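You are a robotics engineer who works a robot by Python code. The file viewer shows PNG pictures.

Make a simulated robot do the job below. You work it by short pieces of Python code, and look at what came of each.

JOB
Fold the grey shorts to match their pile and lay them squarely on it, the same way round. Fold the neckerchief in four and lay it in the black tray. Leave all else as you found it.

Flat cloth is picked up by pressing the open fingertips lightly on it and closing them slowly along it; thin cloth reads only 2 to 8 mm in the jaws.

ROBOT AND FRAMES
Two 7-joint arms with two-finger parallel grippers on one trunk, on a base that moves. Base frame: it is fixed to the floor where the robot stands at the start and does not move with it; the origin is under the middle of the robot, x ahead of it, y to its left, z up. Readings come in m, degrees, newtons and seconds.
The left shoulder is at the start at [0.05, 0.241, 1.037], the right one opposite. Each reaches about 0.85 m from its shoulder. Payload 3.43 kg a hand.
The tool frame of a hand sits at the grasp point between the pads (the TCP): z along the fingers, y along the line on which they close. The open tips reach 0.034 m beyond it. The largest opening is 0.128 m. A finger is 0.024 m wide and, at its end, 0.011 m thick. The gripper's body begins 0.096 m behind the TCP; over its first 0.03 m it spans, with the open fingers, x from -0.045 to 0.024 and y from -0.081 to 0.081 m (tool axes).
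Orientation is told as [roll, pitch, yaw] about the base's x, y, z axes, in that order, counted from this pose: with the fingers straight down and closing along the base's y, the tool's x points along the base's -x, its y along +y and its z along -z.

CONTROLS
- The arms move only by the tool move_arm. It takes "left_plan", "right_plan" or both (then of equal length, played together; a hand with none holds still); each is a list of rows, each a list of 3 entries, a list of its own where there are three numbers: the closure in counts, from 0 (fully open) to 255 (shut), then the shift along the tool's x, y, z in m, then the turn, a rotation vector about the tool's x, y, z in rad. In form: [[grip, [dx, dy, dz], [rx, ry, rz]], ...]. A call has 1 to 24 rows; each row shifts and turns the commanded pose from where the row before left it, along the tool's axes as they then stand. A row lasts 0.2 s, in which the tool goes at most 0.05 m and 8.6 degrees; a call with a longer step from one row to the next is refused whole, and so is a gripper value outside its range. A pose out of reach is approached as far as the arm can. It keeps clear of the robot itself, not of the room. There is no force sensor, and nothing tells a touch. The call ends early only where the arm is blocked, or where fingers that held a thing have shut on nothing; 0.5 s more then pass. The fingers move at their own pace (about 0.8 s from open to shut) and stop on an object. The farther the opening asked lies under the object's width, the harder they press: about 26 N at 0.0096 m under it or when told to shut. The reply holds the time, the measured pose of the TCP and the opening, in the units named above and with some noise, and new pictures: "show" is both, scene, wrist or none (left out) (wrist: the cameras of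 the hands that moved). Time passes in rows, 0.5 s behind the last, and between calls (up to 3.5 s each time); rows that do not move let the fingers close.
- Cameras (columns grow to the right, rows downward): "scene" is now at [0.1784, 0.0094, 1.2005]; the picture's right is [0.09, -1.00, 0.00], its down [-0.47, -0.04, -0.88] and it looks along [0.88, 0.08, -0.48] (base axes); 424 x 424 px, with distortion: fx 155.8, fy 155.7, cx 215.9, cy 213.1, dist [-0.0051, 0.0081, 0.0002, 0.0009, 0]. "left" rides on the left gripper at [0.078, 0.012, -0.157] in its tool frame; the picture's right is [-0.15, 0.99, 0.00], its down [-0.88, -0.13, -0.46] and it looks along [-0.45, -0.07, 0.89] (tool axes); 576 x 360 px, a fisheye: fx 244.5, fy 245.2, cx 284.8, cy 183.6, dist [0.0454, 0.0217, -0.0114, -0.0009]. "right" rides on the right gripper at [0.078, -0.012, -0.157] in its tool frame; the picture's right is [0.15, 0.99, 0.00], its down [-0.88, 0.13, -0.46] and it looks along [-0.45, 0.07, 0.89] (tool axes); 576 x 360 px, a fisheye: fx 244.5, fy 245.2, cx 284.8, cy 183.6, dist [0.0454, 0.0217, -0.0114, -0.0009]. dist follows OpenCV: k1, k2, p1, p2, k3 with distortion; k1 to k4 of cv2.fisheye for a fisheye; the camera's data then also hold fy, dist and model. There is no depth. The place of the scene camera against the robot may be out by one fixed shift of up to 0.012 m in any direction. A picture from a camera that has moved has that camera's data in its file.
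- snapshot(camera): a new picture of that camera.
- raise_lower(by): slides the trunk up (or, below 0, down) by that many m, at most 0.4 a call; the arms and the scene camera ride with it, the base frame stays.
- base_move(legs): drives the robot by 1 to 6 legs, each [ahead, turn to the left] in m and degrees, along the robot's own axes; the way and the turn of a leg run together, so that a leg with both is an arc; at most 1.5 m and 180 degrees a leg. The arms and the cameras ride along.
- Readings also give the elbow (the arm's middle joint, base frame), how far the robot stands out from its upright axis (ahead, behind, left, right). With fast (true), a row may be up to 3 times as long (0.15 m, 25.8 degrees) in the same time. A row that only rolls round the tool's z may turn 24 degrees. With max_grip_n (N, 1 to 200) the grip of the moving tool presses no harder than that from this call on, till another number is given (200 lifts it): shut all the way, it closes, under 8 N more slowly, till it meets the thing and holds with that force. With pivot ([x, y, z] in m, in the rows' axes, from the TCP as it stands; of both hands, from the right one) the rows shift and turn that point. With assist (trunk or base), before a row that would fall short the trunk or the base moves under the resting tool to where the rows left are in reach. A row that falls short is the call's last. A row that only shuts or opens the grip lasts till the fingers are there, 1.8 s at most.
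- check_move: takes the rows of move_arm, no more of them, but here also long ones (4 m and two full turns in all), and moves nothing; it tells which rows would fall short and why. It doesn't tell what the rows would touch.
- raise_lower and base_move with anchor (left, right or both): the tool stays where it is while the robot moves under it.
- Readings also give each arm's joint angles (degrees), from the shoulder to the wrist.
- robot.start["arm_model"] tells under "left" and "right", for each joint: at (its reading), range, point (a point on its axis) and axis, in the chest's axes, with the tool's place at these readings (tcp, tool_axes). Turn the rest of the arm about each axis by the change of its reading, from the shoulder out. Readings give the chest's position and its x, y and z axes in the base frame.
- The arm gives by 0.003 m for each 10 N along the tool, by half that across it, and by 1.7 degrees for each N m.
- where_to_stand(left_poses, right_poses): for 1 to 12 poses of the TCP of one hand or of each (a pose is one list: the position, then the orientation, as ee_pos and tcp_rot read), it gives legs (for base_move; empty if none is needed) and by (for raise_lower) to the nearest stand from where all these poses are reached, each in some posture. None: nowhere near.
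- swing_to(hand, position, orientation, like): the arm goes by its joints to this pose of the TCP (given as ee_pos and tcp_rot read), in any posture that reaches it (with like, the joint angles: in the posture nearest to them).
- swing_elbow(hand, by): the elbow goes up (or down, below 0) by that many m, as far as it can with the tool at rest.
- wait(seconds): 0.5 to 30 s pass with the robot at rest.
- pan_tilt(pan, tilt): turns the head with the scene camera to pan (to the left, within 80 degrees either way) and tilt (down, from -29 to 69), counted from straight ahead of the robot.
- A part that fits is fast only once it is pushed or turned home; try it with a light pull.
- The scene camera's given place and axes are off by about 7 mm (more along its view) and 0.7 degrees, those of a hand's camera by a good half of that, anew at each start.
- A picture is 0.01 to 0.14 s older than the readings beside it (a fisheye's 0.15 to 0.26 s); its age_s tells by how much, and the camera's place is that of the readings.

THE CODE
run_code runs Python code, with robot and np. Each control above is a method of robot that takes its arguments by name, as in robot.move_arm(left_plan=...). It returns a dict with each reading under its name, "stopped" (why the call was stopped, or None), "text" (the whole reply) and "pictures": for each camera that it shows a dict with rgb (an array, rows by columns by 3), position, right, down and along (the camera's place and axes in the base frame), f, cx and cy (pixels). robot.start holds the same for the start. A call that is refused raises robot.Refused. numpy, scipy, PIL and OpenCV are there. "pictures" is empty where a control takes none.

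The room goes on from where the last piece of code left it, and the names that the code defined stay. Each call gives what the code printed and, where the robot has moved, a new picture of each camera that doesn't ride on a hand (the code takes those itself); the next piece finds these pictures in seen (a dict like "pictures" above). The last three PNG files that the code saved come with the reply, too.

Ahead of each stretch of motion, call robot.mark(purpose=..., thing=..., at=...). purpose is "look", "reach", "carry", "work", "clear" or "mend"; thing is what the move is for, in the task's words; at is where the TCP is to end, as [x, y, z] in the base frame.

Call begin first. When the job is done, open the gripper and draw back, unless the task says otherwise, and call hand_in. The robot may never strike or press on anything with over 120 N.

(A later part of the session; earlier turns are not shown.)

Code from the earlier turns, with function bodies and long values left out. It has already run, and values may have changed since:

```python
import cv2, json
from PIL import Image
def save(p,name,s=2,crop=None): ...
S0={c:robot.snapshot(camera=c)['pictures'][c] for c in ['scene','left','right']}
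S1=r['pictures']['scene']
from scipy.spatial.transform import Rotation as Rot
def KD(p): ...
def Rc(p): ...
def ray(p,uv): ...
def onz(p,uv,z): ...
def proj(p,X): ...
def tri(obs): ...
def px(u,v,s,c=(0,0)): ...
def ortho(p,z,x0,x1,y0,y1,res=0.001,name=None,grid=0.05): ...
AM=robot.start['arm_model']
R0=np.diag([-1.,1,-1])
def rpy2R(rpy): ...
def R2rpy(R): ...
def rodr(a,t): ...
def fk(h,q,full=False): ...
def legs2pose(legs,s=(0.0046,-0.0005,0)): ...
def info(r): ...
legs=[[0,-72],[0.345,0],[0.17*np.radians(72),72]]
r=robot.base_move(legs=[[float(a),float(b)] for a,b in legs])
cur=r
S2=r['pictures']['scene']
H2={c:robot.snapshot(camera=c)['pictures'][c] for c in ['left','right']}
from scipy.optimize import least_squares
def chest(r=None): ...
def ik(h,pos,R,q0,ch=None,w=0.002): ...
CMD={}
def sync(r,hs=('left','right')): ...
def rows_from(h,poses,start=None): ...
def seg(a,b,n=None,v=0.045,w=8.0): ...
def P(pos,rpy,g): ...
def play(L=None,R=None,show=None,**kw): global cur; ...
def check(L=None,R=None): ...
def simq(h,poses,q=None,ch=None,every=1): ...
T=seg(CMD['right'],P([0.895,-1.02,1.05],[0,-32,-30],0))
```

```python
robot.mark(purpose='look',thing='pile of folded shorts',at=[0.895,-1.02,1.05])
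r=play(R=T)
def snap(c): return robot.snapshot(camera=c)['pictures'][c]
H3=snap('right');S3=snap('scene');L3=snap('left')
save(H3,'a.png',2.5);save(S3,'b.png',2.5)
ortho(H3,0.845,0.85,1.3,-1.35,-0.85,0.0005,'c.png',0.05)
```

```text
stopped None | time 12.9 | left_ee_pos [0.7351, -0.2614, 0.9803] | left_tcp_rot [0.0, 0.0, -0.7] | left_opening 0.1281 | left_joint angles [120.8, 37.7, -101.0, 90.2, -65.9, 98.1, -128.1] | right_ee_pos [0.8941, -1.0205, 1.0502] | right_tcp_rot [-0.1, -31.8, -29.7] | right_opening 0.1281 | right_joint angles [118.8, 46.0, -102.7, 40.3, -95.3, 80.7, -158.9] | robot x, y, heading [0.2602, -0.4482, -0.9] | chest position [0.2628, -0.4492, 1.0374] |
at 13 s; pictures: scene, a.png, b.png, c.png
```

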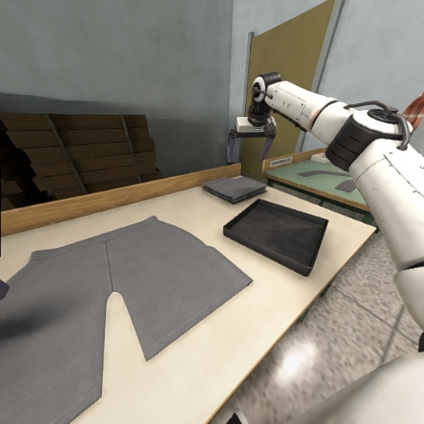

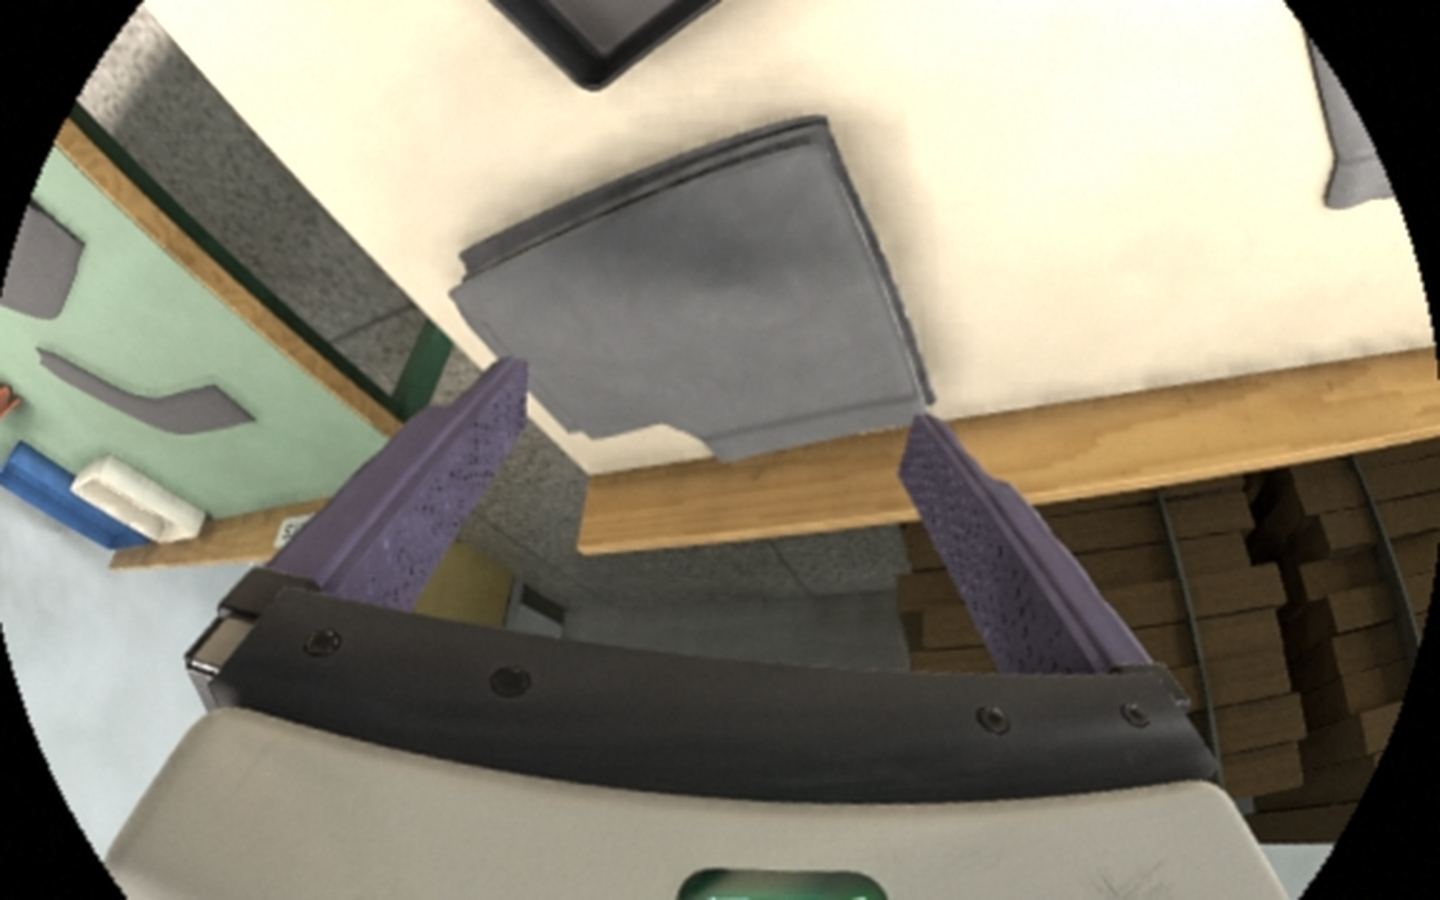

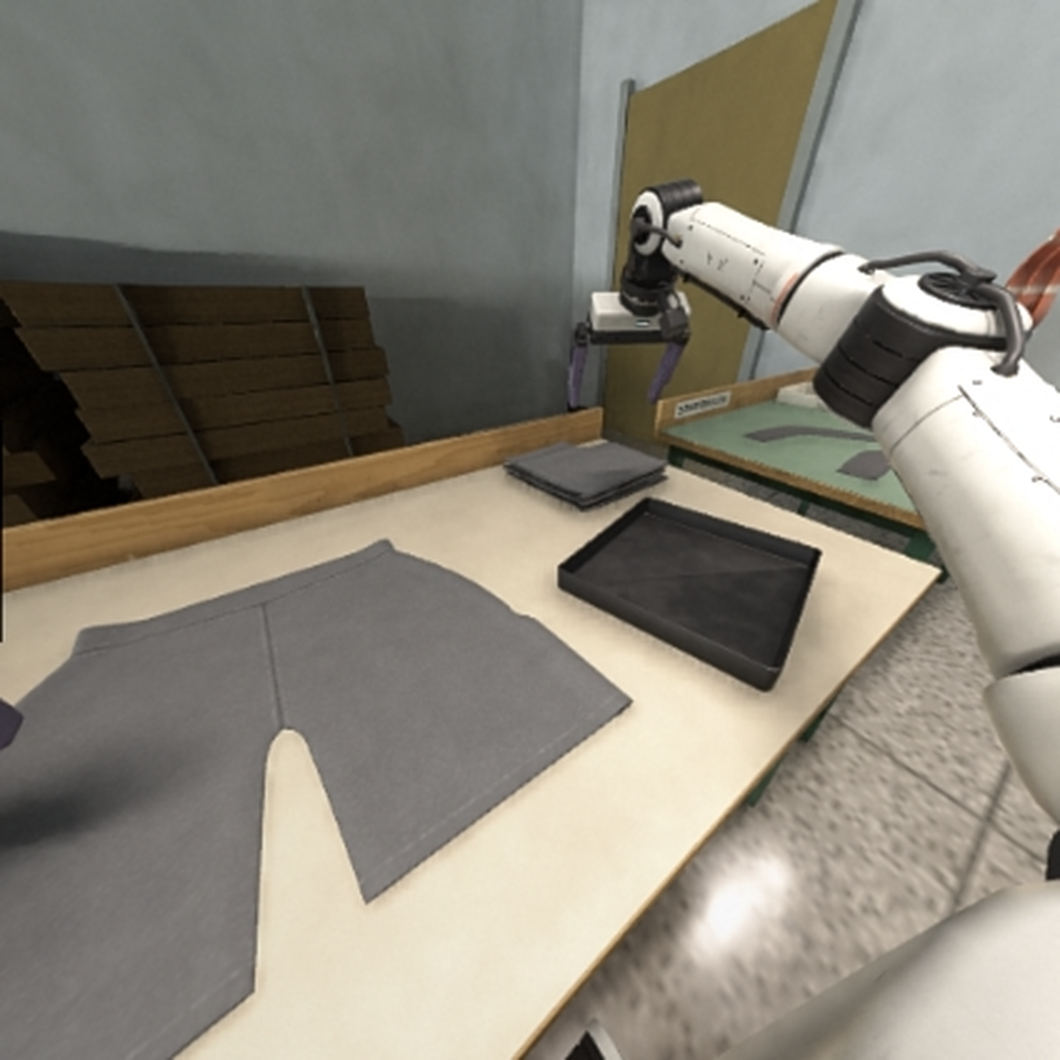

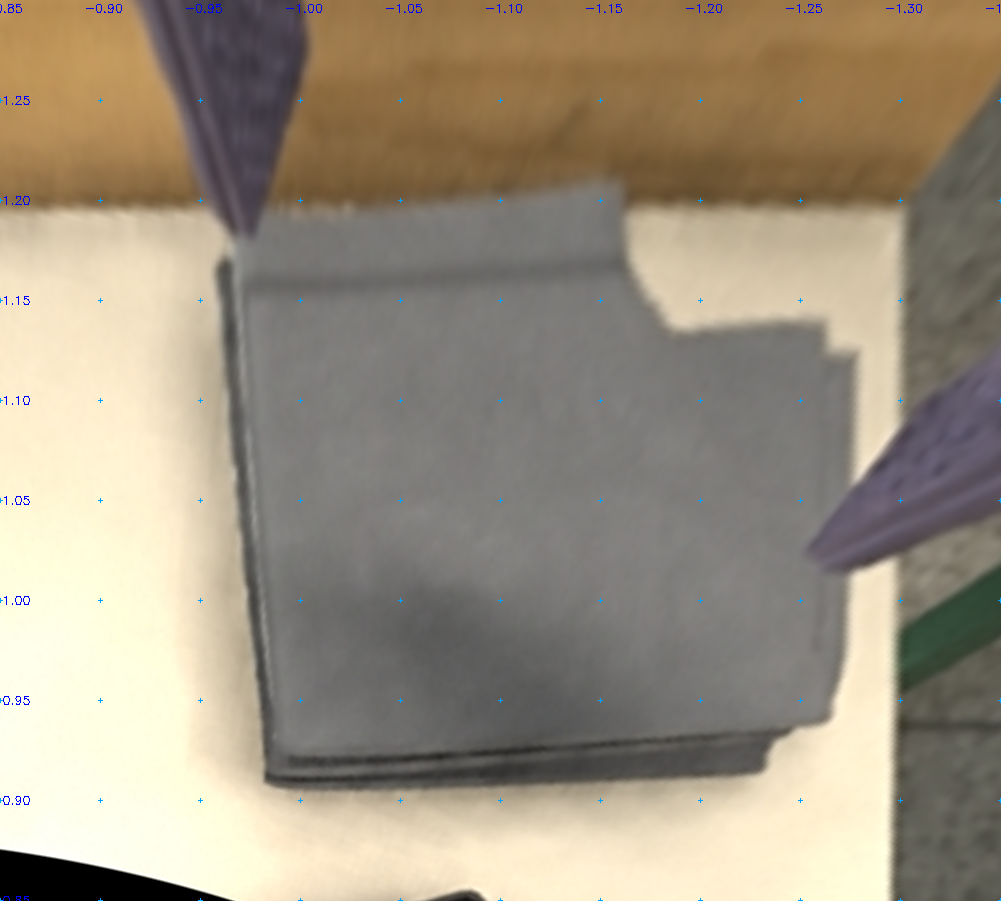

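```python
def avg(c,n=8):
    ps=[snap(c) for _ in range(n)]
    p=dict(ps[-1]);p['rgb']=np.mean([q['rgb'].astype(float) for q in ps],0).round().astype(np.uint8)
    for k in ['position','right','down','along']: p[k]=np.mean([q[k] for q in ps],0)
    return p
def enh(p,lo,hi):
    q=dict(p);q['rgb']=np.clip((p['rgb'].astype(float)-lo)/(hi-lo)*255,0,255).astype(np.uint8);return q
H3=avg('right',12);S3=avg('scene',12);L3=avg('left',6)
save(enh(H3,40,170),'a.png',6,(170,35,390,195))
save(enh(S3,20,150),'b.png',14,(195,168,275,210))
print(tri([(H3,px(455,291,2.5)),(S3,px(665,462,2.5))]))
print(tri([(H3,px(815,143,2.5)),(S3,px(583,494,2.5))]))
print(tri([(H3,px(826,117,2.5)),(S3,px(582,509,2.5))]))
print(tri([(H3,px(728,461,2.5)),(S3,px(563,443,2.5))]))
```

```text
(array([ 0.9323, -1.2354,  0.8635]), [0.0044, 0.0044])
(array([ 0.9256, -0.987 ,  0.8527]), [0.0073, 0.0073])
(array([ 0.9246, -0.9817,  0.8231]), [0.004, 0.004])
(array([ 1.2045, -1.1512,  0.8486]), [0.0007, 0.0007])
at 13 s; pictures: a.png, b.png
```

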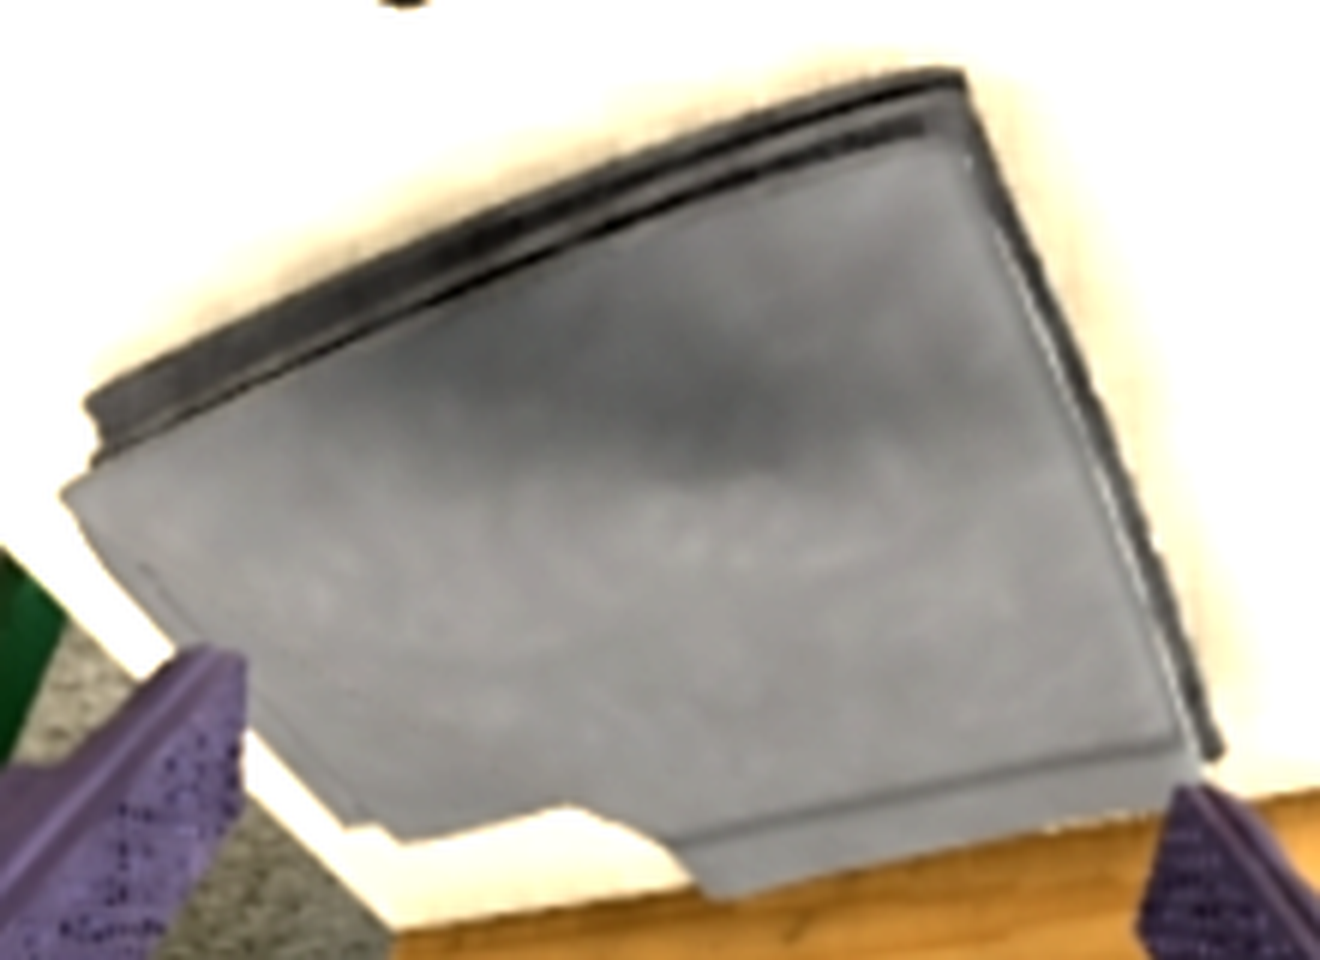

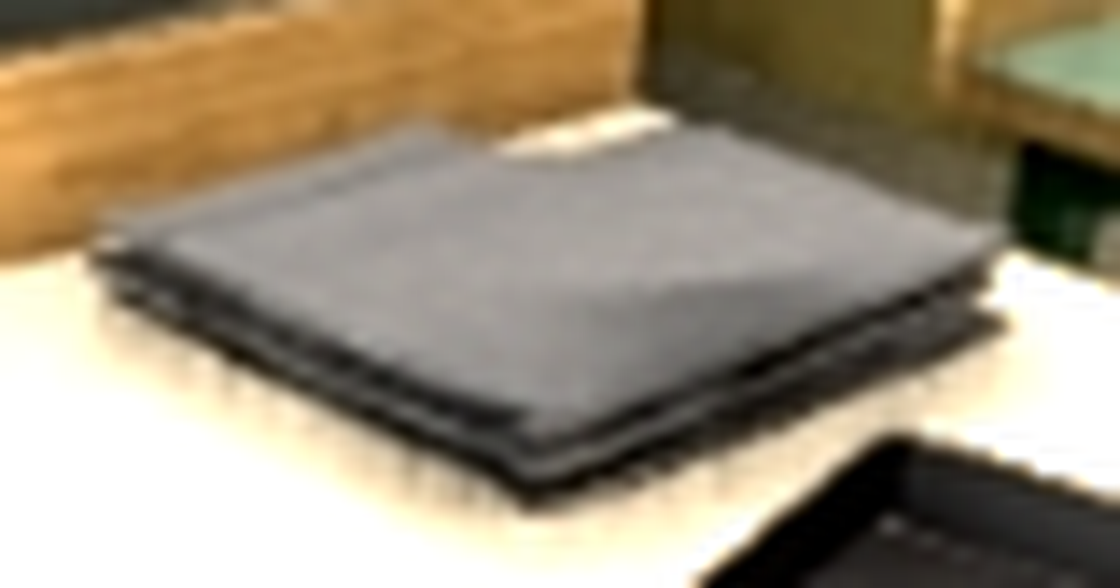

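```python
from scipy import ndimage as ndi
def dots(p):
    a=p['rgb'].astype(float);red=(a[...,0]-a[...,1]>55)&(a[...,0]>1.6*a[...,1])
    filled=ndi.binary_fill_holes(red);holes=filled&~red
    lab,n=ndi.label(holes);out=[]
    for i in range(1,n+1):
        m=lab==i
        if 3<=m.sum()<=120:
            m2=ndi.binary_dilation(m,iterations=1);ring=ndi.binary_dilation(m2,iterations=1)&~m2
            if red[ring].mean()<0.9: continue
            w=np.clip(a[...,1]-np.median(a[...,1][ring]),0,None)*m2
            ys,xs=np.nonzero(m)
            if max(np.ptp(xs),np.ptp(ys))>12: continue
            c=ndi.center_of_mass(w);out.append((c[1],c[0]))
    return np.array(out).reshape(-1,2)
views=[('scene',S0['scene']),('left',S0['left']),('right',S0['right']),('scene',S1),('left',H2['left']),('right',H2['right']),('scene',S3),('right',H3)]
pts=[];obs=[]
for vi,(c,p) in enumerate(views):
    d=dots(p)
    if len(d)==0: continue
    X=onz(p,d,0.812);k=0
    for uv,x in zip(d,X):
        if not(0.53<x[0]<0.9 and -0.02<x[1]<0.35): continue
        j=[i for i,q in enumerate(pts) if np.linalg.norm(q-x[:2])<0.02]
        if j: j=j[0]
        else: pts.append(x[:2]);j=len(pts)-1
        obs.append((vi,j,uv));k+=1
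    print(vi,c,k)
man={'hemRo':[(4,px(35,205,2)),(5,px(388,193,2)),(6,px(633,703,2.5)),(3,px(692,500,2.5))],
'hemRi':[(4,px(243,95,2)),(5,px(757,244,2)),(6,px(367,902,2.5))],
'hemLi':[(4,px(323,64,2)),(5,px(836,263,2)),(6,px(254,992,2.5)),(3,px(558,555,2.5))],
'crotch':[(4,px(347,325,2)),(5,px(734,450,2)),(6,px(287,728,2.5))],
'hemLo':[(5,px(1041,322,2)),(1,px(254,425,2)),(2,px(573,498,2))],
'nNR':[(0,px(490,547,2)),(1,px(285,354,2)),(2,px(658,454,2)),(3,px(350,686,2.5)),(5,px(1091,280,2))],
'nNL':[(0,px(229,536,2)),(1,px(802,268,2)),(2,px(980,470,2))],
'nFR':[(0,px(473,422,2)),(3,px(293,532,2.5)),(5,px(952,558,2))],
'nFL':[(0,px(323,418,2)),(4,px(1118,362,2))]}
names={}
for k,v in man.items():
    pts.append(onz(views[v[0][0]][1],[v[0][1]],0.812)[0,:2]);names[k]=len(pts)-1
    for vi,uv in v: obs.append((vi,len(pts)-1,np.array(uv)))
CI={'scene':0,'left':1,'right':2}
def corr(p,d):
    q=dict(p);R=Rc(p);q['position']=p['position']+R@d[:3];R2=R@Rot.from_rotvec(d[3:]).as_matrix()
    q['right'],q['down'],q['along']=R2.T;return q
sig=np.array([[.007]*3+[.008]*3,[.003]*3+[.005]*3,[.003]*3+[.005]*3])
def res(x):
    D=x[:18].reshape(3,6);z=x[18];B=x[19:22];Pp=x[22:].reshape(-1,2);out=[(D/sig).ravel(),B/[.003,.003,.003]]
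    for vi,(c,p) in enumerate(views):
        o=[(j,uv) for v,j,uv in obs if v==vi]
        if not o: continue
        X=np.c_[Pp[[j for j,_ in o]],np.full(len(o),z)]
        if vi<4: X=(X-[0,0,0])@Rot.from_rotvec([0,0,B[2]]).as_matrix().T+[B[0],B[1],0]
        out.append((proj(corr(p,D[CI[c]]),X)-np.array([uv for _,uv in o])).ravel()/0.5)
    return np.concatenate(out)
s=least_squares(res,np.r_[np.zeros(18),0.812,np.zeros(3),np.ravel(pts)],loss='soft_l1',x_scale='jac')
cov=np.linalg.pinv(s.jac.T@s.jac)
print('z',s.x[18],np.sqrt(cov[18,18]),'rms',np.sqrt(np.mean(s.fun**2)),s.x[19:22]);DC=s.x[:18].reshape(3,6);print(DC.round(4))
for k,j in names.items(): print(k,s.x[22:].reshape(-1,2)[j].round(4))
```

```text
0 scene 16
1 left 23
2 right 5
3 scene 44
4 left 54
5 right 44
z 0.807366490764873 0.0030483712307775054 rms 1.112979852909675 [-0.00257999  0.00118723  0.00065942]
[[ 0.0032 -0.002   0.0061 -0.0091  0.0014  0.0053]
 [ 0.0014  0.0046 -0.0005 -0.0026  0.0031 -0.0037]
 [ 0.0014  0.0011  0.0026  0.002  -0.0038  0.0012]]
hemRo [ 0.5756 -0.7527]
hemRi [ 0.5778 -0.4705]
hemLi [ 0.5784 -0.4007]
crotch [ 0.7662 -0.4387]
hemLo [ 0.5838 -0.1204]
nNR [ 0.5205 -0.0524]
nNL [0.5101 0.3632]
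nFR [ 0.926  -0.0414]
nFL [0.9242 0.3732]
at 13 s; pictures: none, as the robot has not moved
```

```python
ZT=0.807
def C(c,p): return corr(p,DC[CI[c]])
ortho(enh(C('scene',S3),30,230),ZT,0.5,1.15,-0.85,-0.05,0.0007,'a.png',0.05)
ortho(enh(C('left',L3),30,230),ZT,0.5,1.15,-0.85,-0.05,0.0007,'b.png',0.05)
a,b=C('right',H3),C('scene',S3)
for u,v in [((455,291),(665,462)),((815,143),(583,494)),((826,117),(582,509)),((728,461),(563,443)),((592,436),(610,444))]:
    print(tri([(a,px(*u,2.5)),(b,px(*v,2.5))]))
print('waist R corner',tri([(a,px(1326,205,2.5)),(b,px(386,539,2.5))]))
ortho(enh(a,30,230),0.850,0.85,1.3,-1.35,-0.85,0.0005,'c.png',0.05)
```

```text
(array([ 0.9424, -1.2541,  0.8463]), [0.0026, 0.0026])
(array([ 0.9278, -0.9902,  0.846 ]), [0.0036, 0.0036])
(array([ 0.9265, -0.9847,  0.8164]), [0.0003, 0.0003])
(array([ 1.2084, -1.1572,  0.8402]), [0.0044, 0.0044])
(array([ 1.1532, -1.2785,  0.8261]), [0.0038, 0.0038])
waist R corner (array([ 1.059 , -0.6361,  0.8086]), [0.0017, 0.0017])
at 13 s; pictures: a.png, b.png, c.png
```

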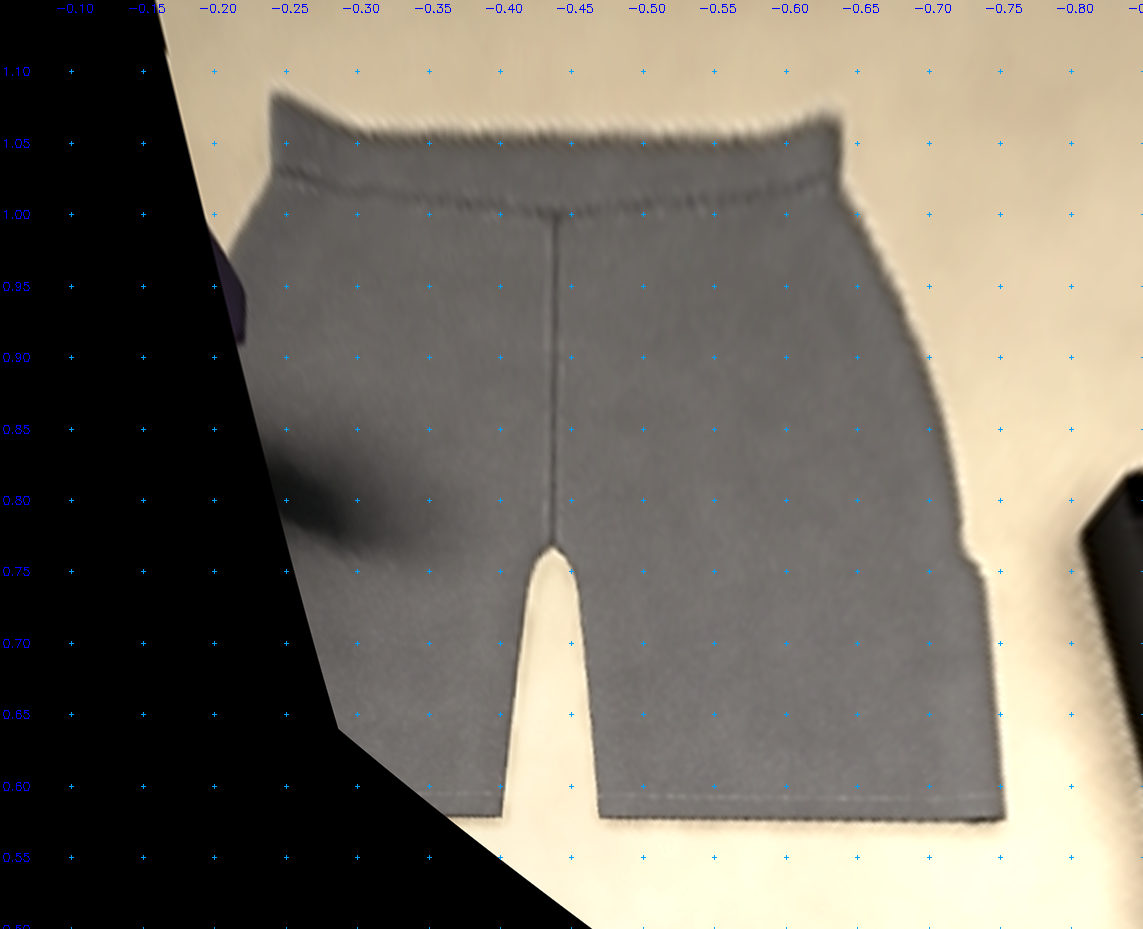

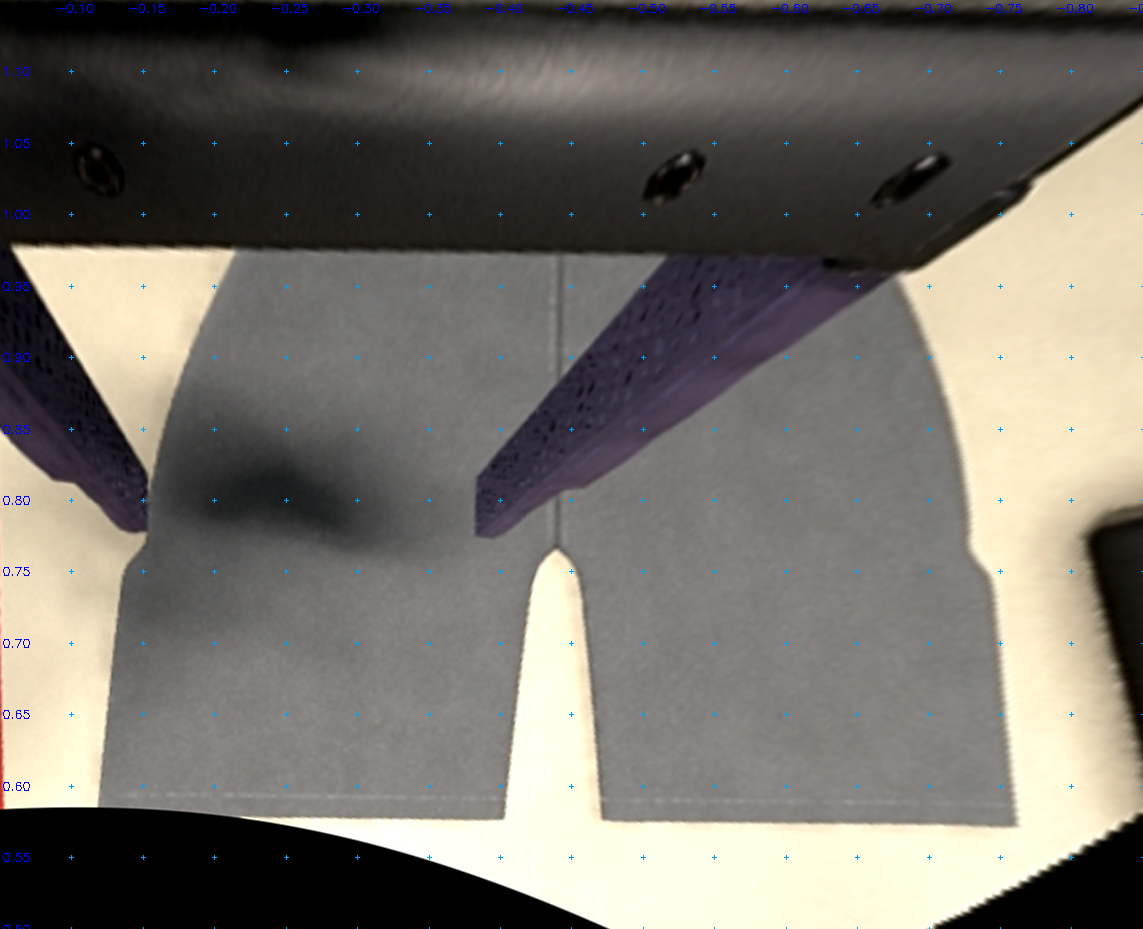

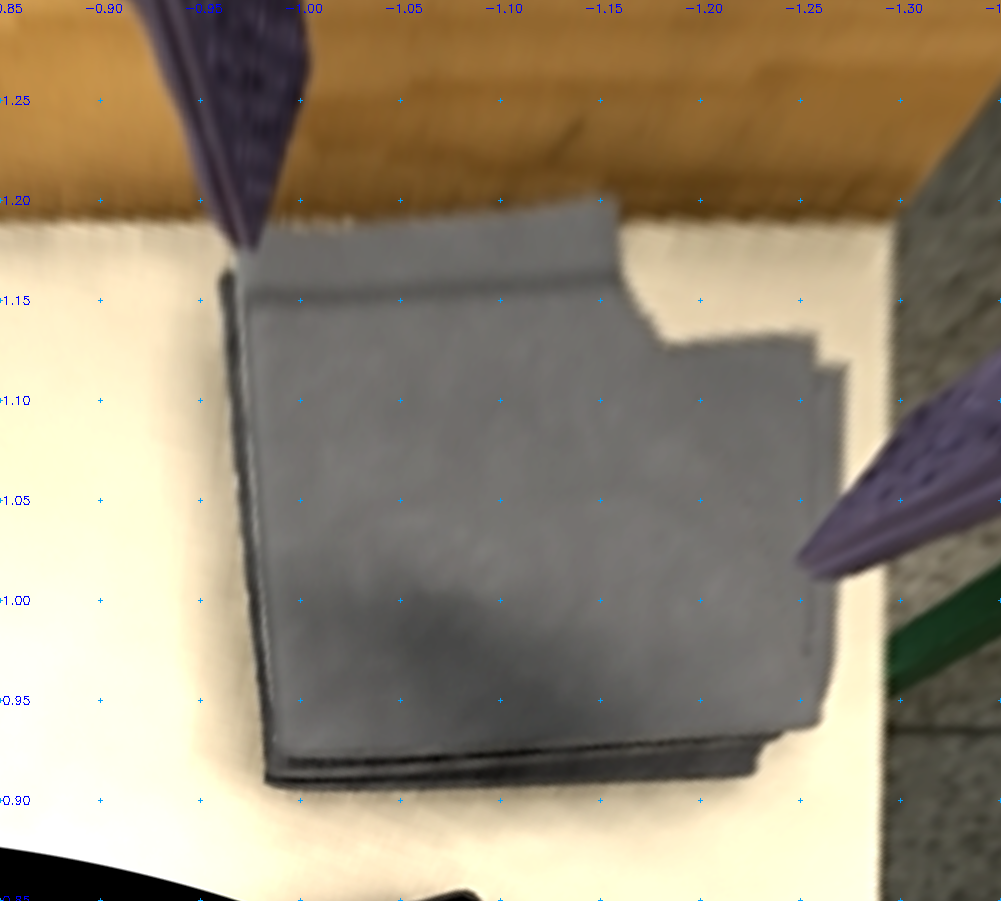

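```python
def tipP(tip,rpy,g):
    # pose whose lowest fingertip edge is at tip
    R=rpy2R(rpy) if np.ndim(rpy)==1 else rpy
    sx=np.clip(-R[2,0]*6,-1,1)
    return [np.array(tip,float)-R@np.array([0.012*sx,0,0.034]),R,g]
def G(op): return 255*(1-op/0.128)
def emu(poses,stand,dz=0):
    c,Rn=chest();R2=Rot.from_euler('z',stand[2],degrees=True).as_matrix();c2=np.array([stand[0],stand[1],c[2]+dz])
    return [[c+Rn@R2.T@(p-c2),Rn@R2.T@R,g] for p,R,g in poses]
def arcpath(a,b,h,ra,rb,n,g=255):
    a=np.array(a,float);b=np.array(b,float);Ra,Rb=rpy2R(ra),rpy2R(rb);rv=Rot.from_matrix(Ra.T@Rb).as_rotvec();out=[]
    for t in np.arange(1,n+1)/n:
        s=(1-np.cos(np.pi*t))/2*0.6+0.4*t
        p=a+(b-a)*s;p[2]+=h*np.sin(np.pi*t)
        out.append(tipP(p,Ra@Rot.from_rotvec(rv*s).as_matrix(),g))
    return out
for st in [(0.305,-0.45,-1),(0.305,-0.45,-6)]:
    print('=====',st)
    La=[1.035,-0.285,ZT];Lb=[1.035,-0.585,ZT+0.015];Ra=[0.63,-0.138,ZT];Rb=[0.63,-0.73,ZT+0.015]
    Lp=[tipP(La,[0,-32,0],255)]+arcpath(La,Lb,0.11,[0,-32,0],[0,-46,-20],8)
    Rp=[tipP(Ra,[0,-42,90],255)]+arcpath(Ra,Rb,0.2,[0,-42,90],[0,-42,90],8)
    Le,Re=emu(Lp,st),emu(Rp,st)
    Lf=seg(CMD['left'],Le[0],5);Lf=Lf+[Lf[-1]]*5+Le[1:];Rf=seg(CMD['right'],Re[0],10)+Re[1:]
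    simq('left',Lf,every=3);simq('right',Rf,every=3)
    check(Lf,Rf)
```

```text
===== (0.305, -0.45, -1)
0 [ 0.785 -0.265  0.953] [ 117.   36. -103.   87.  -73.   91. -130.] 0.0 0.0
3 [ 0.934 -0.277  0.87 ] [ 105.   26. -108.   70.  -92.   66. -134.] 0.0 0.0
6 [ 0.984 -0.28   0.842] [ 100.   21. -109.   60.  -97.   57. -135.] 0.0 0.0
9 [ 0.984 -0.28   0.842] [ 100.   21. -109.   60.  -97.   57. -135.] 0.0 0.0
12 [ 0.982 -0.379  0.948] [ 107.   11. -104.   56.  -94.   62. -137.] 0.0 0.0
15 [ 0.979 -0.52   0.93 ] [ 103.   -5. -104.   46.  -98.   54. -136.] 0.0 0.0
17 [ 0.978 -0.575  0.854] [  94.  -13. -108.   38. -103.   44. -135.] 0.0 0.0
0 [ 0.864 -0.933  1.029] [ 121.   58. -102.   73.  -95.   80. -149.] 0.0 0.0
3 [ 0.772 -0.672  0.966] [ 117.   61.  -99.  116.  -92.   68. -140.] 0.0 0.0
6 [ 0.679 -0.411  0.903] [ 107.   31.  -97.  122. -103.   52. -134.] 0.0 0.0
9 [ 0.586 -0.149  0.84 ] [  93.  -13.  -96.   86.  -95.   42. -169.] 0.0 0.0
12 [ 0.587 -0.348  1.03 ] [  86.   13.  -52.  112.  -86.   84. -171.] 0.0002 0.1
13 [ 0.588 -0.445  1.048] [  70.    7.  -23.  119.  -88.  114. -171.] 0.002 0.8
14 [ 0.588 -0.543  1.035] [  67.   24.  -14.  125.  -74.  114. -171.] 0.0128 4.7
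15 [ 0.589 -0.63   0.994] [  57.   38.   -5.  131.  -66.  114. -171.] 0.0383 12.7
16 [ 0.589 -0.698  0.931] [  45.   47.    2.  137.  -68.  114. -171.] 0.0707 22.8
17 [ 0.589 -0.741  0.855] [  34.   51.   -0.  142.  -78.  114. -171.] 0.0965 33.2
right hand would fall short: row 15, 16, 17, 18 (row 15: joint 6, 7 at its end (1 is at the shoulder); short by 0.072 m and 1.0 degrees; another posture of the arm reaches the last pose; with assist the robot looks for a place from which the rows are in reach)
===== (0.305, -0.45, -6)
0 [ 0.781 -0.253  0.953] [ 118.   37. -103.   88.  -73.   91. -130.] 0.0 0.0
3 [ 0.92  -0.227  0.87 ] [ 106.   33. -109.   76.  -94.   67. -131.] 0.0 0.0
6 [ 0.967 -0.218  0.842] [ 102.   30. -110.   68. -100.   58. -130.] 0.0 0.0
9 [ 0.967 -0.218  0.842] [ 102.   30. -110.   68. -100.   58. -130.] 0.0 0.0
12 [ 0.973 -0.317  0.948] [ 109.   20. -105.   65.  -96.   63. -132.] 0.0 0.0
15 [ 0.983 -0.457  0.93 ] [ 105.    5. -105.   57. -102.   55. -129.] 0.0 0.0
17 [ 0.987 -0.512  0.854] [  97.   -3. -109.   50. -109.   46. -126.] 0.0 0.0
0 [ 0.861 -0.93   1.029] [ 121.   59. -102.   74.  -95.   81. -149.] 0.0 0.0
3 [ 0.761 -0.661  0.966] [ 117.   61.  -98.  118.  -91.   67. -140.] 0.0 0.0
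6 [ 0.66  -0.392  0.903] [ 107.   28.  -97.  123. -102.   51. -134.] 0.0 0.0
9 [ 0.559 -0.122  0.84 ] [  96.  -19.  -99.   83.  -90.   39. -171.] 0.0018 1.3
11 [ 0.569 -0.233  0.985] [  93.   -1.  -70.  101.  -90.   67. -171.] 0.0024 1.5
12 [ 0.577 -0.32   1.03 ] [  83.    5.  -50.  110.  -90.   88. -171.] 0.0044 2.4
13 [ 0.586 -0.417  1.048] [  71.    2.  -26.  116.  -90.  114. -171.] 0.0084 3.5
14 [ 0.595 -0.514  1.035] [  68.   18.  -18.  123.  -77.  114. -171.] 0.0188 7.2
15 [ 0.603 -0.601  0.994] [  60.   32.  -11.  129.  -70.  114. -171.] 0.0425 14.8
16 [ 0.61  -0.669  0.931] [  50.   42.   -6.  135.  -71.  114. -171.] 0.0723 24.6
17 [ 0.614 -0.712  0.855] [  41.   47.  -10.  140.  -81.  114. -171.] 0.0966 34.7
right hand would fall short: row 11, 12, 13, 14, 15, 16, 17, 18 (row 11: joint 7 at its end (1 is at the shoulder); short by 0.077 m and 1.0 degrees; another posture of the arm reaches the last pose; with assist the robot looks for a place from which the rows are in reach)
at 13 s; pictures: scene
```

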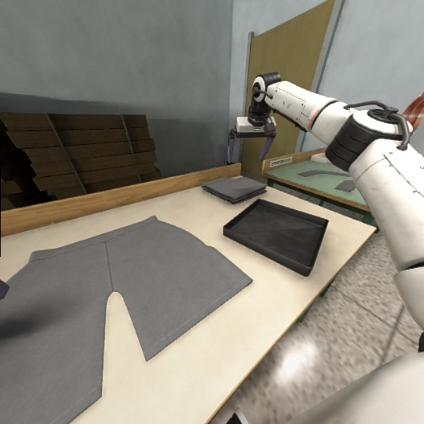

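```python
def segrpy(a,rpya,b,rpyb,n,ga,gb,lift=0,ease=True):
    out=[]
    for t in np.arange(1,n+1)/n:
        s=t
        p=np.array(a,float)+(np.array(b,float)-a)*s;p[2]+=lift*np.sin(np.pi*s)
        out.append(P(p,np.array(rpya,float)+(np.array(rpyb,float)-rpya)*t,ga+(gb-ga)*t))
    return out
for st in [(0.305,-0.45,-1),(0.305,-0.45,-5)]:
    print('=====',st)
    La=[1.035,-0.285,ZT];Lb=[1.035,-0.585,ZT+0.015];Ra=[0.63,-0.138,ZT];Rb=[0.63,-0.73,ZT+0.015]
    Lp=[tipP(La,[0,30,180],255)]+arcpath(La,Lb,0.11,[0,30,180],[0,46,165],8)
    Rp=[tipP(Ra,[0,40,-90],255)]+arcpath(Ra,Rb,0.2,[0,40,-90],[0,25,-90],8)
    Le,Re=emu(Lp,st),emu(Rp,st)
    Lf=segrpy(CMD['left'][0],[0,0,0],Le[0][0],[0,30,180],9,0,0)+Le;Rf=seg(CMD['right'],Re[0],10)+Re[1:]
    simq('left',Lf,every=3);simq('right',Rf,every=2)
    check(Lf,Rf)
```

```text
===== (0.305, -0.45, -1)
0 [ 0.763 -0.264  0.965] [ 118.   33. -104.   81.  -64.   97. -113.] 0.0 0.0
3 [ 0.846 -0.27   0.919] [ 111.   27. -109.   59.  -57.   88.  -71.] 0.0 0.0
6 [ 0.93  -0.276  0.873] [ 109.   27. -117.   61.  -62.   60.  -12.] 0.0 0.0
9 [ 0.985 -0.28   0.842] [ 109.   14. -131.   56.  -73.   48.   40.] 0.0 0.0
12 [ 0.983 -0.38   0.948] [ 117.    5. -126.   53.  -71.   54.   41.] 0.0 0.0
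15 [ 0.979 -0.521  0.93 ] [ 112.  -11. -127.   44.  -75.   47.   47.] 0.0 0.0
17 [ 0.978 -0.576  0.854] [ 101.  -20. -132.   34.  -81.   40.   51.] 0.0 0.0
0 [ 0.864 -0.933  1.029] [ 121.   50. -103.   62.  -93.   88. -135.] 0.0 0.0
2 [ 0.802 -0.758  0.987] [ 120.   48. -101.   85.  -81.   93.  -96.] 0.0 0.0
4 [ 0.741 -0.584  0.945] [115.  37. -98.  97. -70.  84. -62.] 0.0 0.0
6 [ 0.679 -0.41   0.904] [110.  20. -97. 100. -69.  66. -32.] 0.0 0.0
8 [ 0.617 -0.235  0.862] [104.  -2. -99.  93. -78.  46.  -4.] 0.0 0.0
10 [ 0.586 -0.191  0.919] [108.  -7. -94.  92. -78.  45.   9.] 0.0 0.0
12 [ 0.587 -0.344  1.032] [115.  19. -81. 107. -62.  64.   1.] 0.0 0.0
14 [ 0.588 -0.536  1.037] [113.  50. -75. 118. -52.  81. -14.] 0.0 0.0
16 [ 0.589 -0.689  0.933] [103.  79. -81. 125. -58.  86. -41.] 0.0 0.0
17 [ 0.589 -0.731  0.858] [ 95.  87. -88. 126. -66.  80. -53.] 0.0 0.0
every row is in reach
===== (0.305, -0.45, -5)
0 [ 0.761 -0.258  0.965] [ 119.   34. -104.   81.  -64.   97. -114.] 0.0 0.0
3 [ 0.84  -0.248  0.919] [ 111.   31. -109.   61.  -58.   88.  -72.] 0.0 0.0
6 [ 0.919 -0.237  0.873] [ 110.   33. -117.   65.  -62.   60.  -15.] 0.0 0.0
9 [ 0.972 -0.23   0.842] [ 112.   21. -132.   64.  -77.   48.   45.] 0.0 0.0
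12 [ 0.976 -0.33   0.948] [ 119.   12. -127.   61.  -75.   53.   46.] 0.0 0.0
15 [ 0.982 -0.471  0.93 ] [ 114.   -4. -127.   53.  -80.   46.   54.] 0.0 0.0
17 [ 0.985 -0.526  0.854] [ 105.  -13. -132.   45.  -87.   39.   60.] 0.0 0.0
0 [ 0.862 -0.931  1.029] [ 121.   50. -103.   63.  -93.   89. -135.] 0.0 0.0
2 [ 0.796 -0.752  0.987] [ 120.   47. -101.   87.  -81.   94.  -96.] 0.0 0.0
4 [ 0.73  -0.573  0.945] [116.  36. -98.  98. -69.  84. -61.] 0.0 0.0
6 [ 0.664 -0.394  0.904] [110.  18. -97. 100. -68.  66. -32.] 0.0 0.0
8 [ 0.598 -0.216  0.862] [104.  -6. -99.  91. -76.  46.  -6.] 0.0 0.0
10 [ 0.568 -0.169  0.919] [108. -11. -93.  88. -75.  45.   4.] 0.0 0.0
12 [ 0.579 -0.321  1.032] [115.  14. -81. 103. -61.  64.  -2.] 0.0 0.0
14 [ 0.593 -0.513  1.037] [113.  45. -76. 115. -52.  81. -17.] 0.0 0.0
16 [ 0.605 -0.665  0.933] [102.  72. -81. 122. -58.  85. -42.] 0.0 0.0
17 [ 0.608 -0.708  0.858] [ 94.  80. -88. 122. -66.  80. -53.] 0.0 0.0
right hand would fall short: row 10 (row 10: the arm would meet the robot's body; short by 0.017 m and 2.0 degrees; another posture of the arm reaches the last pose; with assist the robot looks for a place from which the rows are in reach)
at 13 s; pictures: scene
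```

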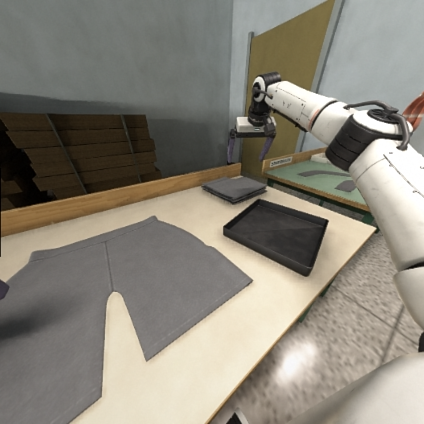

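```python
robot.mark(purpose='reach',thing='grey shorts',at=[0.775,-0.262,0.98])
r=robot.base_move(legs=[[0.04,0.5]]);cur=r;info(r);sync(r)
r=robot.pan_tilt(pan=0,tilt=48);cur=r
S4=avg('scene',4);save(S4,'a.png',2.5)
ortho(enh(C('scene',S4),30,230),ZT,0.5,1.15,-0.85,-0.05,0.0007,'b.png',0.05)
OP=0.046
La=np.array([1.035,-0.271,ZT]);Ra=np.array([0.619,-0.138,ZT])
Lg=tipP(La+[0,0,0.03],[0,30,180],G(OP));Rg=tipP(Ra+[0,0,0.03],[0,42,-90],G(OP))
Lf=segrpy(CMD['left'][0],R2rpy(CMD['left'][1]),Lg[0],[0,30,180],22,0,G(OP),lift=0.02)
Rf=seg(CMD['right'],Rg,22)
check(Lf+[tipP(La-[0,0,.005],[0,30,180],0)],Rf+[tipP(Ra-[0,0,.005],[0,42,-90],0)])
```

```text
stopped None | time 14.0 | left_ee_pos [0.7737, -0.2574, 0.98] | left_tcp_rot [0.0, 0.0, -0.2] | left_opening 0.1281 | left_joint angles [120.7, 37.7, -101.0, 90.2, -65.9, 98.1, -128.1] | right_ee_pos [0.9404, -1.0146, 1.0497] | right_tcp_rot [-0.1, -31.9, -29.2] | right_opening 0.1281 | right_joint angles [118.7, 46.0, -102.7, 40.4, -95.3, 80.6, -158.7] | robot x, y, heading [0.3015, -0.4485, -0.2] | chest position [0.3032, -0.4496, 1.0373] | 
every row is in reach
at 15 s; pictures: scene, a.png, b.png
```

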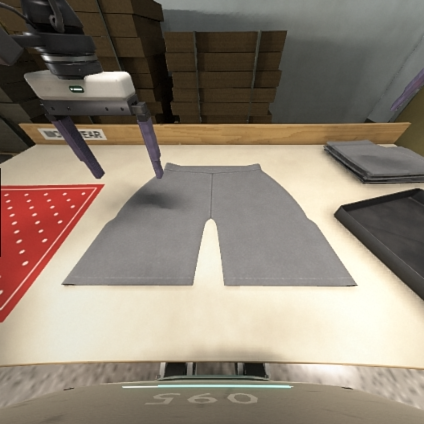

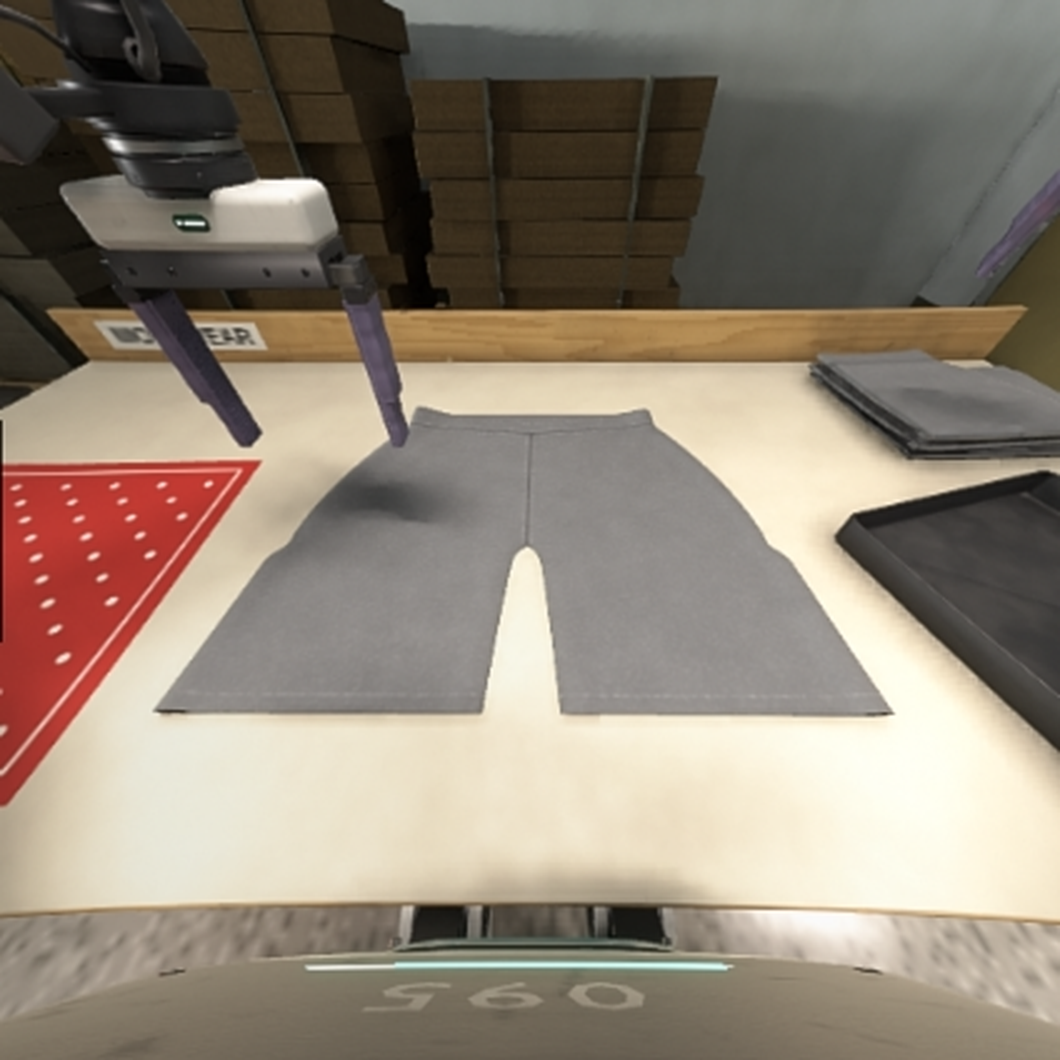

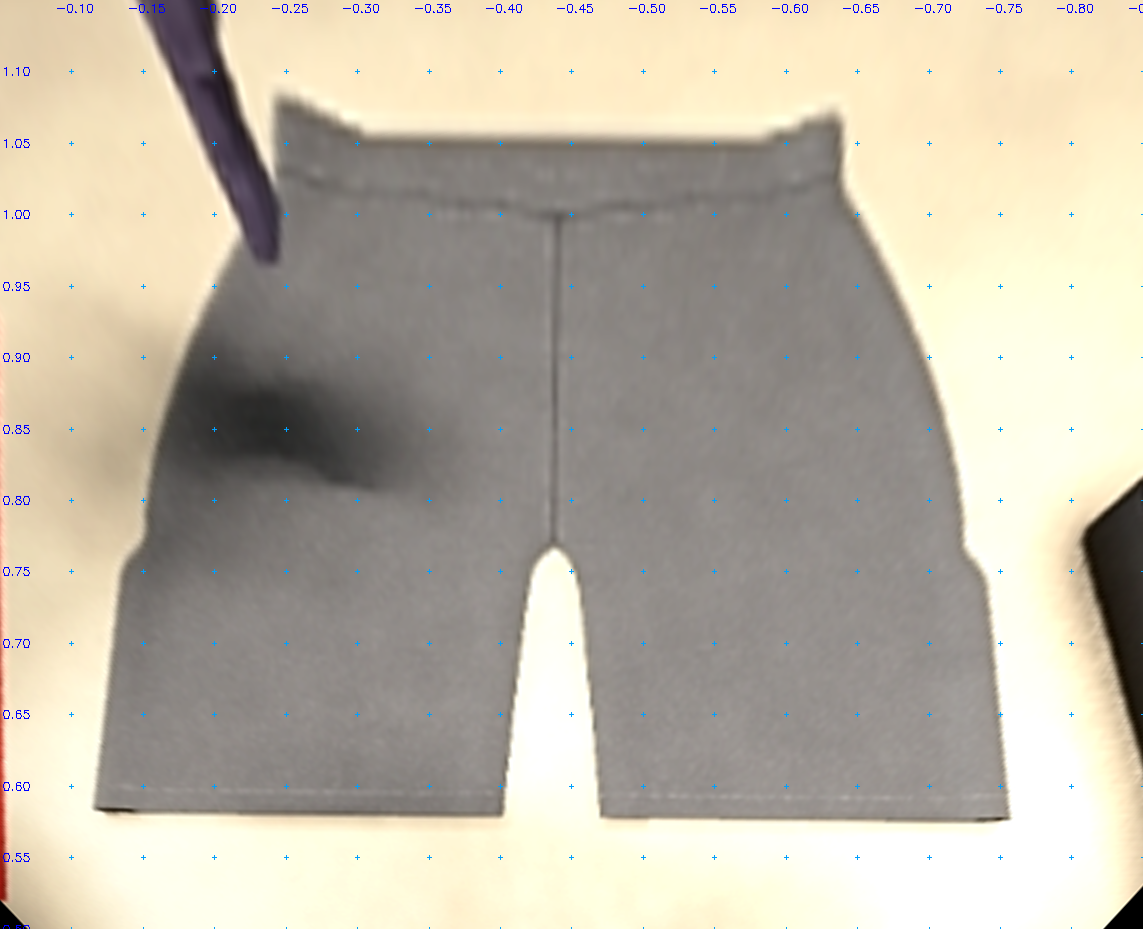

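```python
robot.mark(purpose='reach',thing='grey shorts, left waist and hem corners',at=[float(v) for v in Lg[0]])
r=play(Lf,Rf)
print(Lg[0],Rg[0])
HL=avg('left',3);HR=avg('right',3)
save(HL,'a.png',2);save(HR,'b.png',2)
def mark_on(p,pts,name,s=2,crop=None):
    im=cv2.resize(p['rgb'],None,fx=s,fy=s,interpolation=cv2.INTER_CUBIC)
    for u,v in proj(p,pts): cv2.drawMarker(im,(int((u+.5)*s),int((v+.5)*s)),(0,255,0),cv2.MARKER_CROSS,8,1)
    if crop: im=im[crop[1]*s:crop[3]*s,crop[0]*s:crop[2]*s]
    Image.fromarray(im).save(name)
mark_on(C('left',HL),[La+[0,d,0] for d in (-OP/2-.011,-OP/2,OP/2,OP/2+.011)],'a.png')
mark_on(C('right',HR),[Ra+[d,0,0] for d in (-OP/2-.011,-OP/2,OP/2,OP/2+.011)],'b.png')
```

```text
stopped None | time 20.3 | left_ee_pos [1.0284, -0.2713, 0.8731] | left_tcp_rot [0.0, 30.0, 179.9] | left_opening 0.046 | left_joint angles [109.1, 15.9, -124.9, 54.1, -75.0, 53.4, 36.6] | right_ee_pos [0.6172, -0.152, 0.8693] | right_tcp_rot [0.0, 41.7, -89.7] | right_opening 0.046 | right_joint angles [104.3, -13.1, -100.3, 88.4, -84.5, 36.1, 13.5] | robot x, y, heading [0.3017, -0.4485, -0.2] | chest position [0.3032, -0.4498, 1.0373] | 
[ 1.0283923  -0.271       0.87244486] [ 0.619      -0.1518327   0.87029649]
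at 20 s; pictures: scene, a.png, b.png
```

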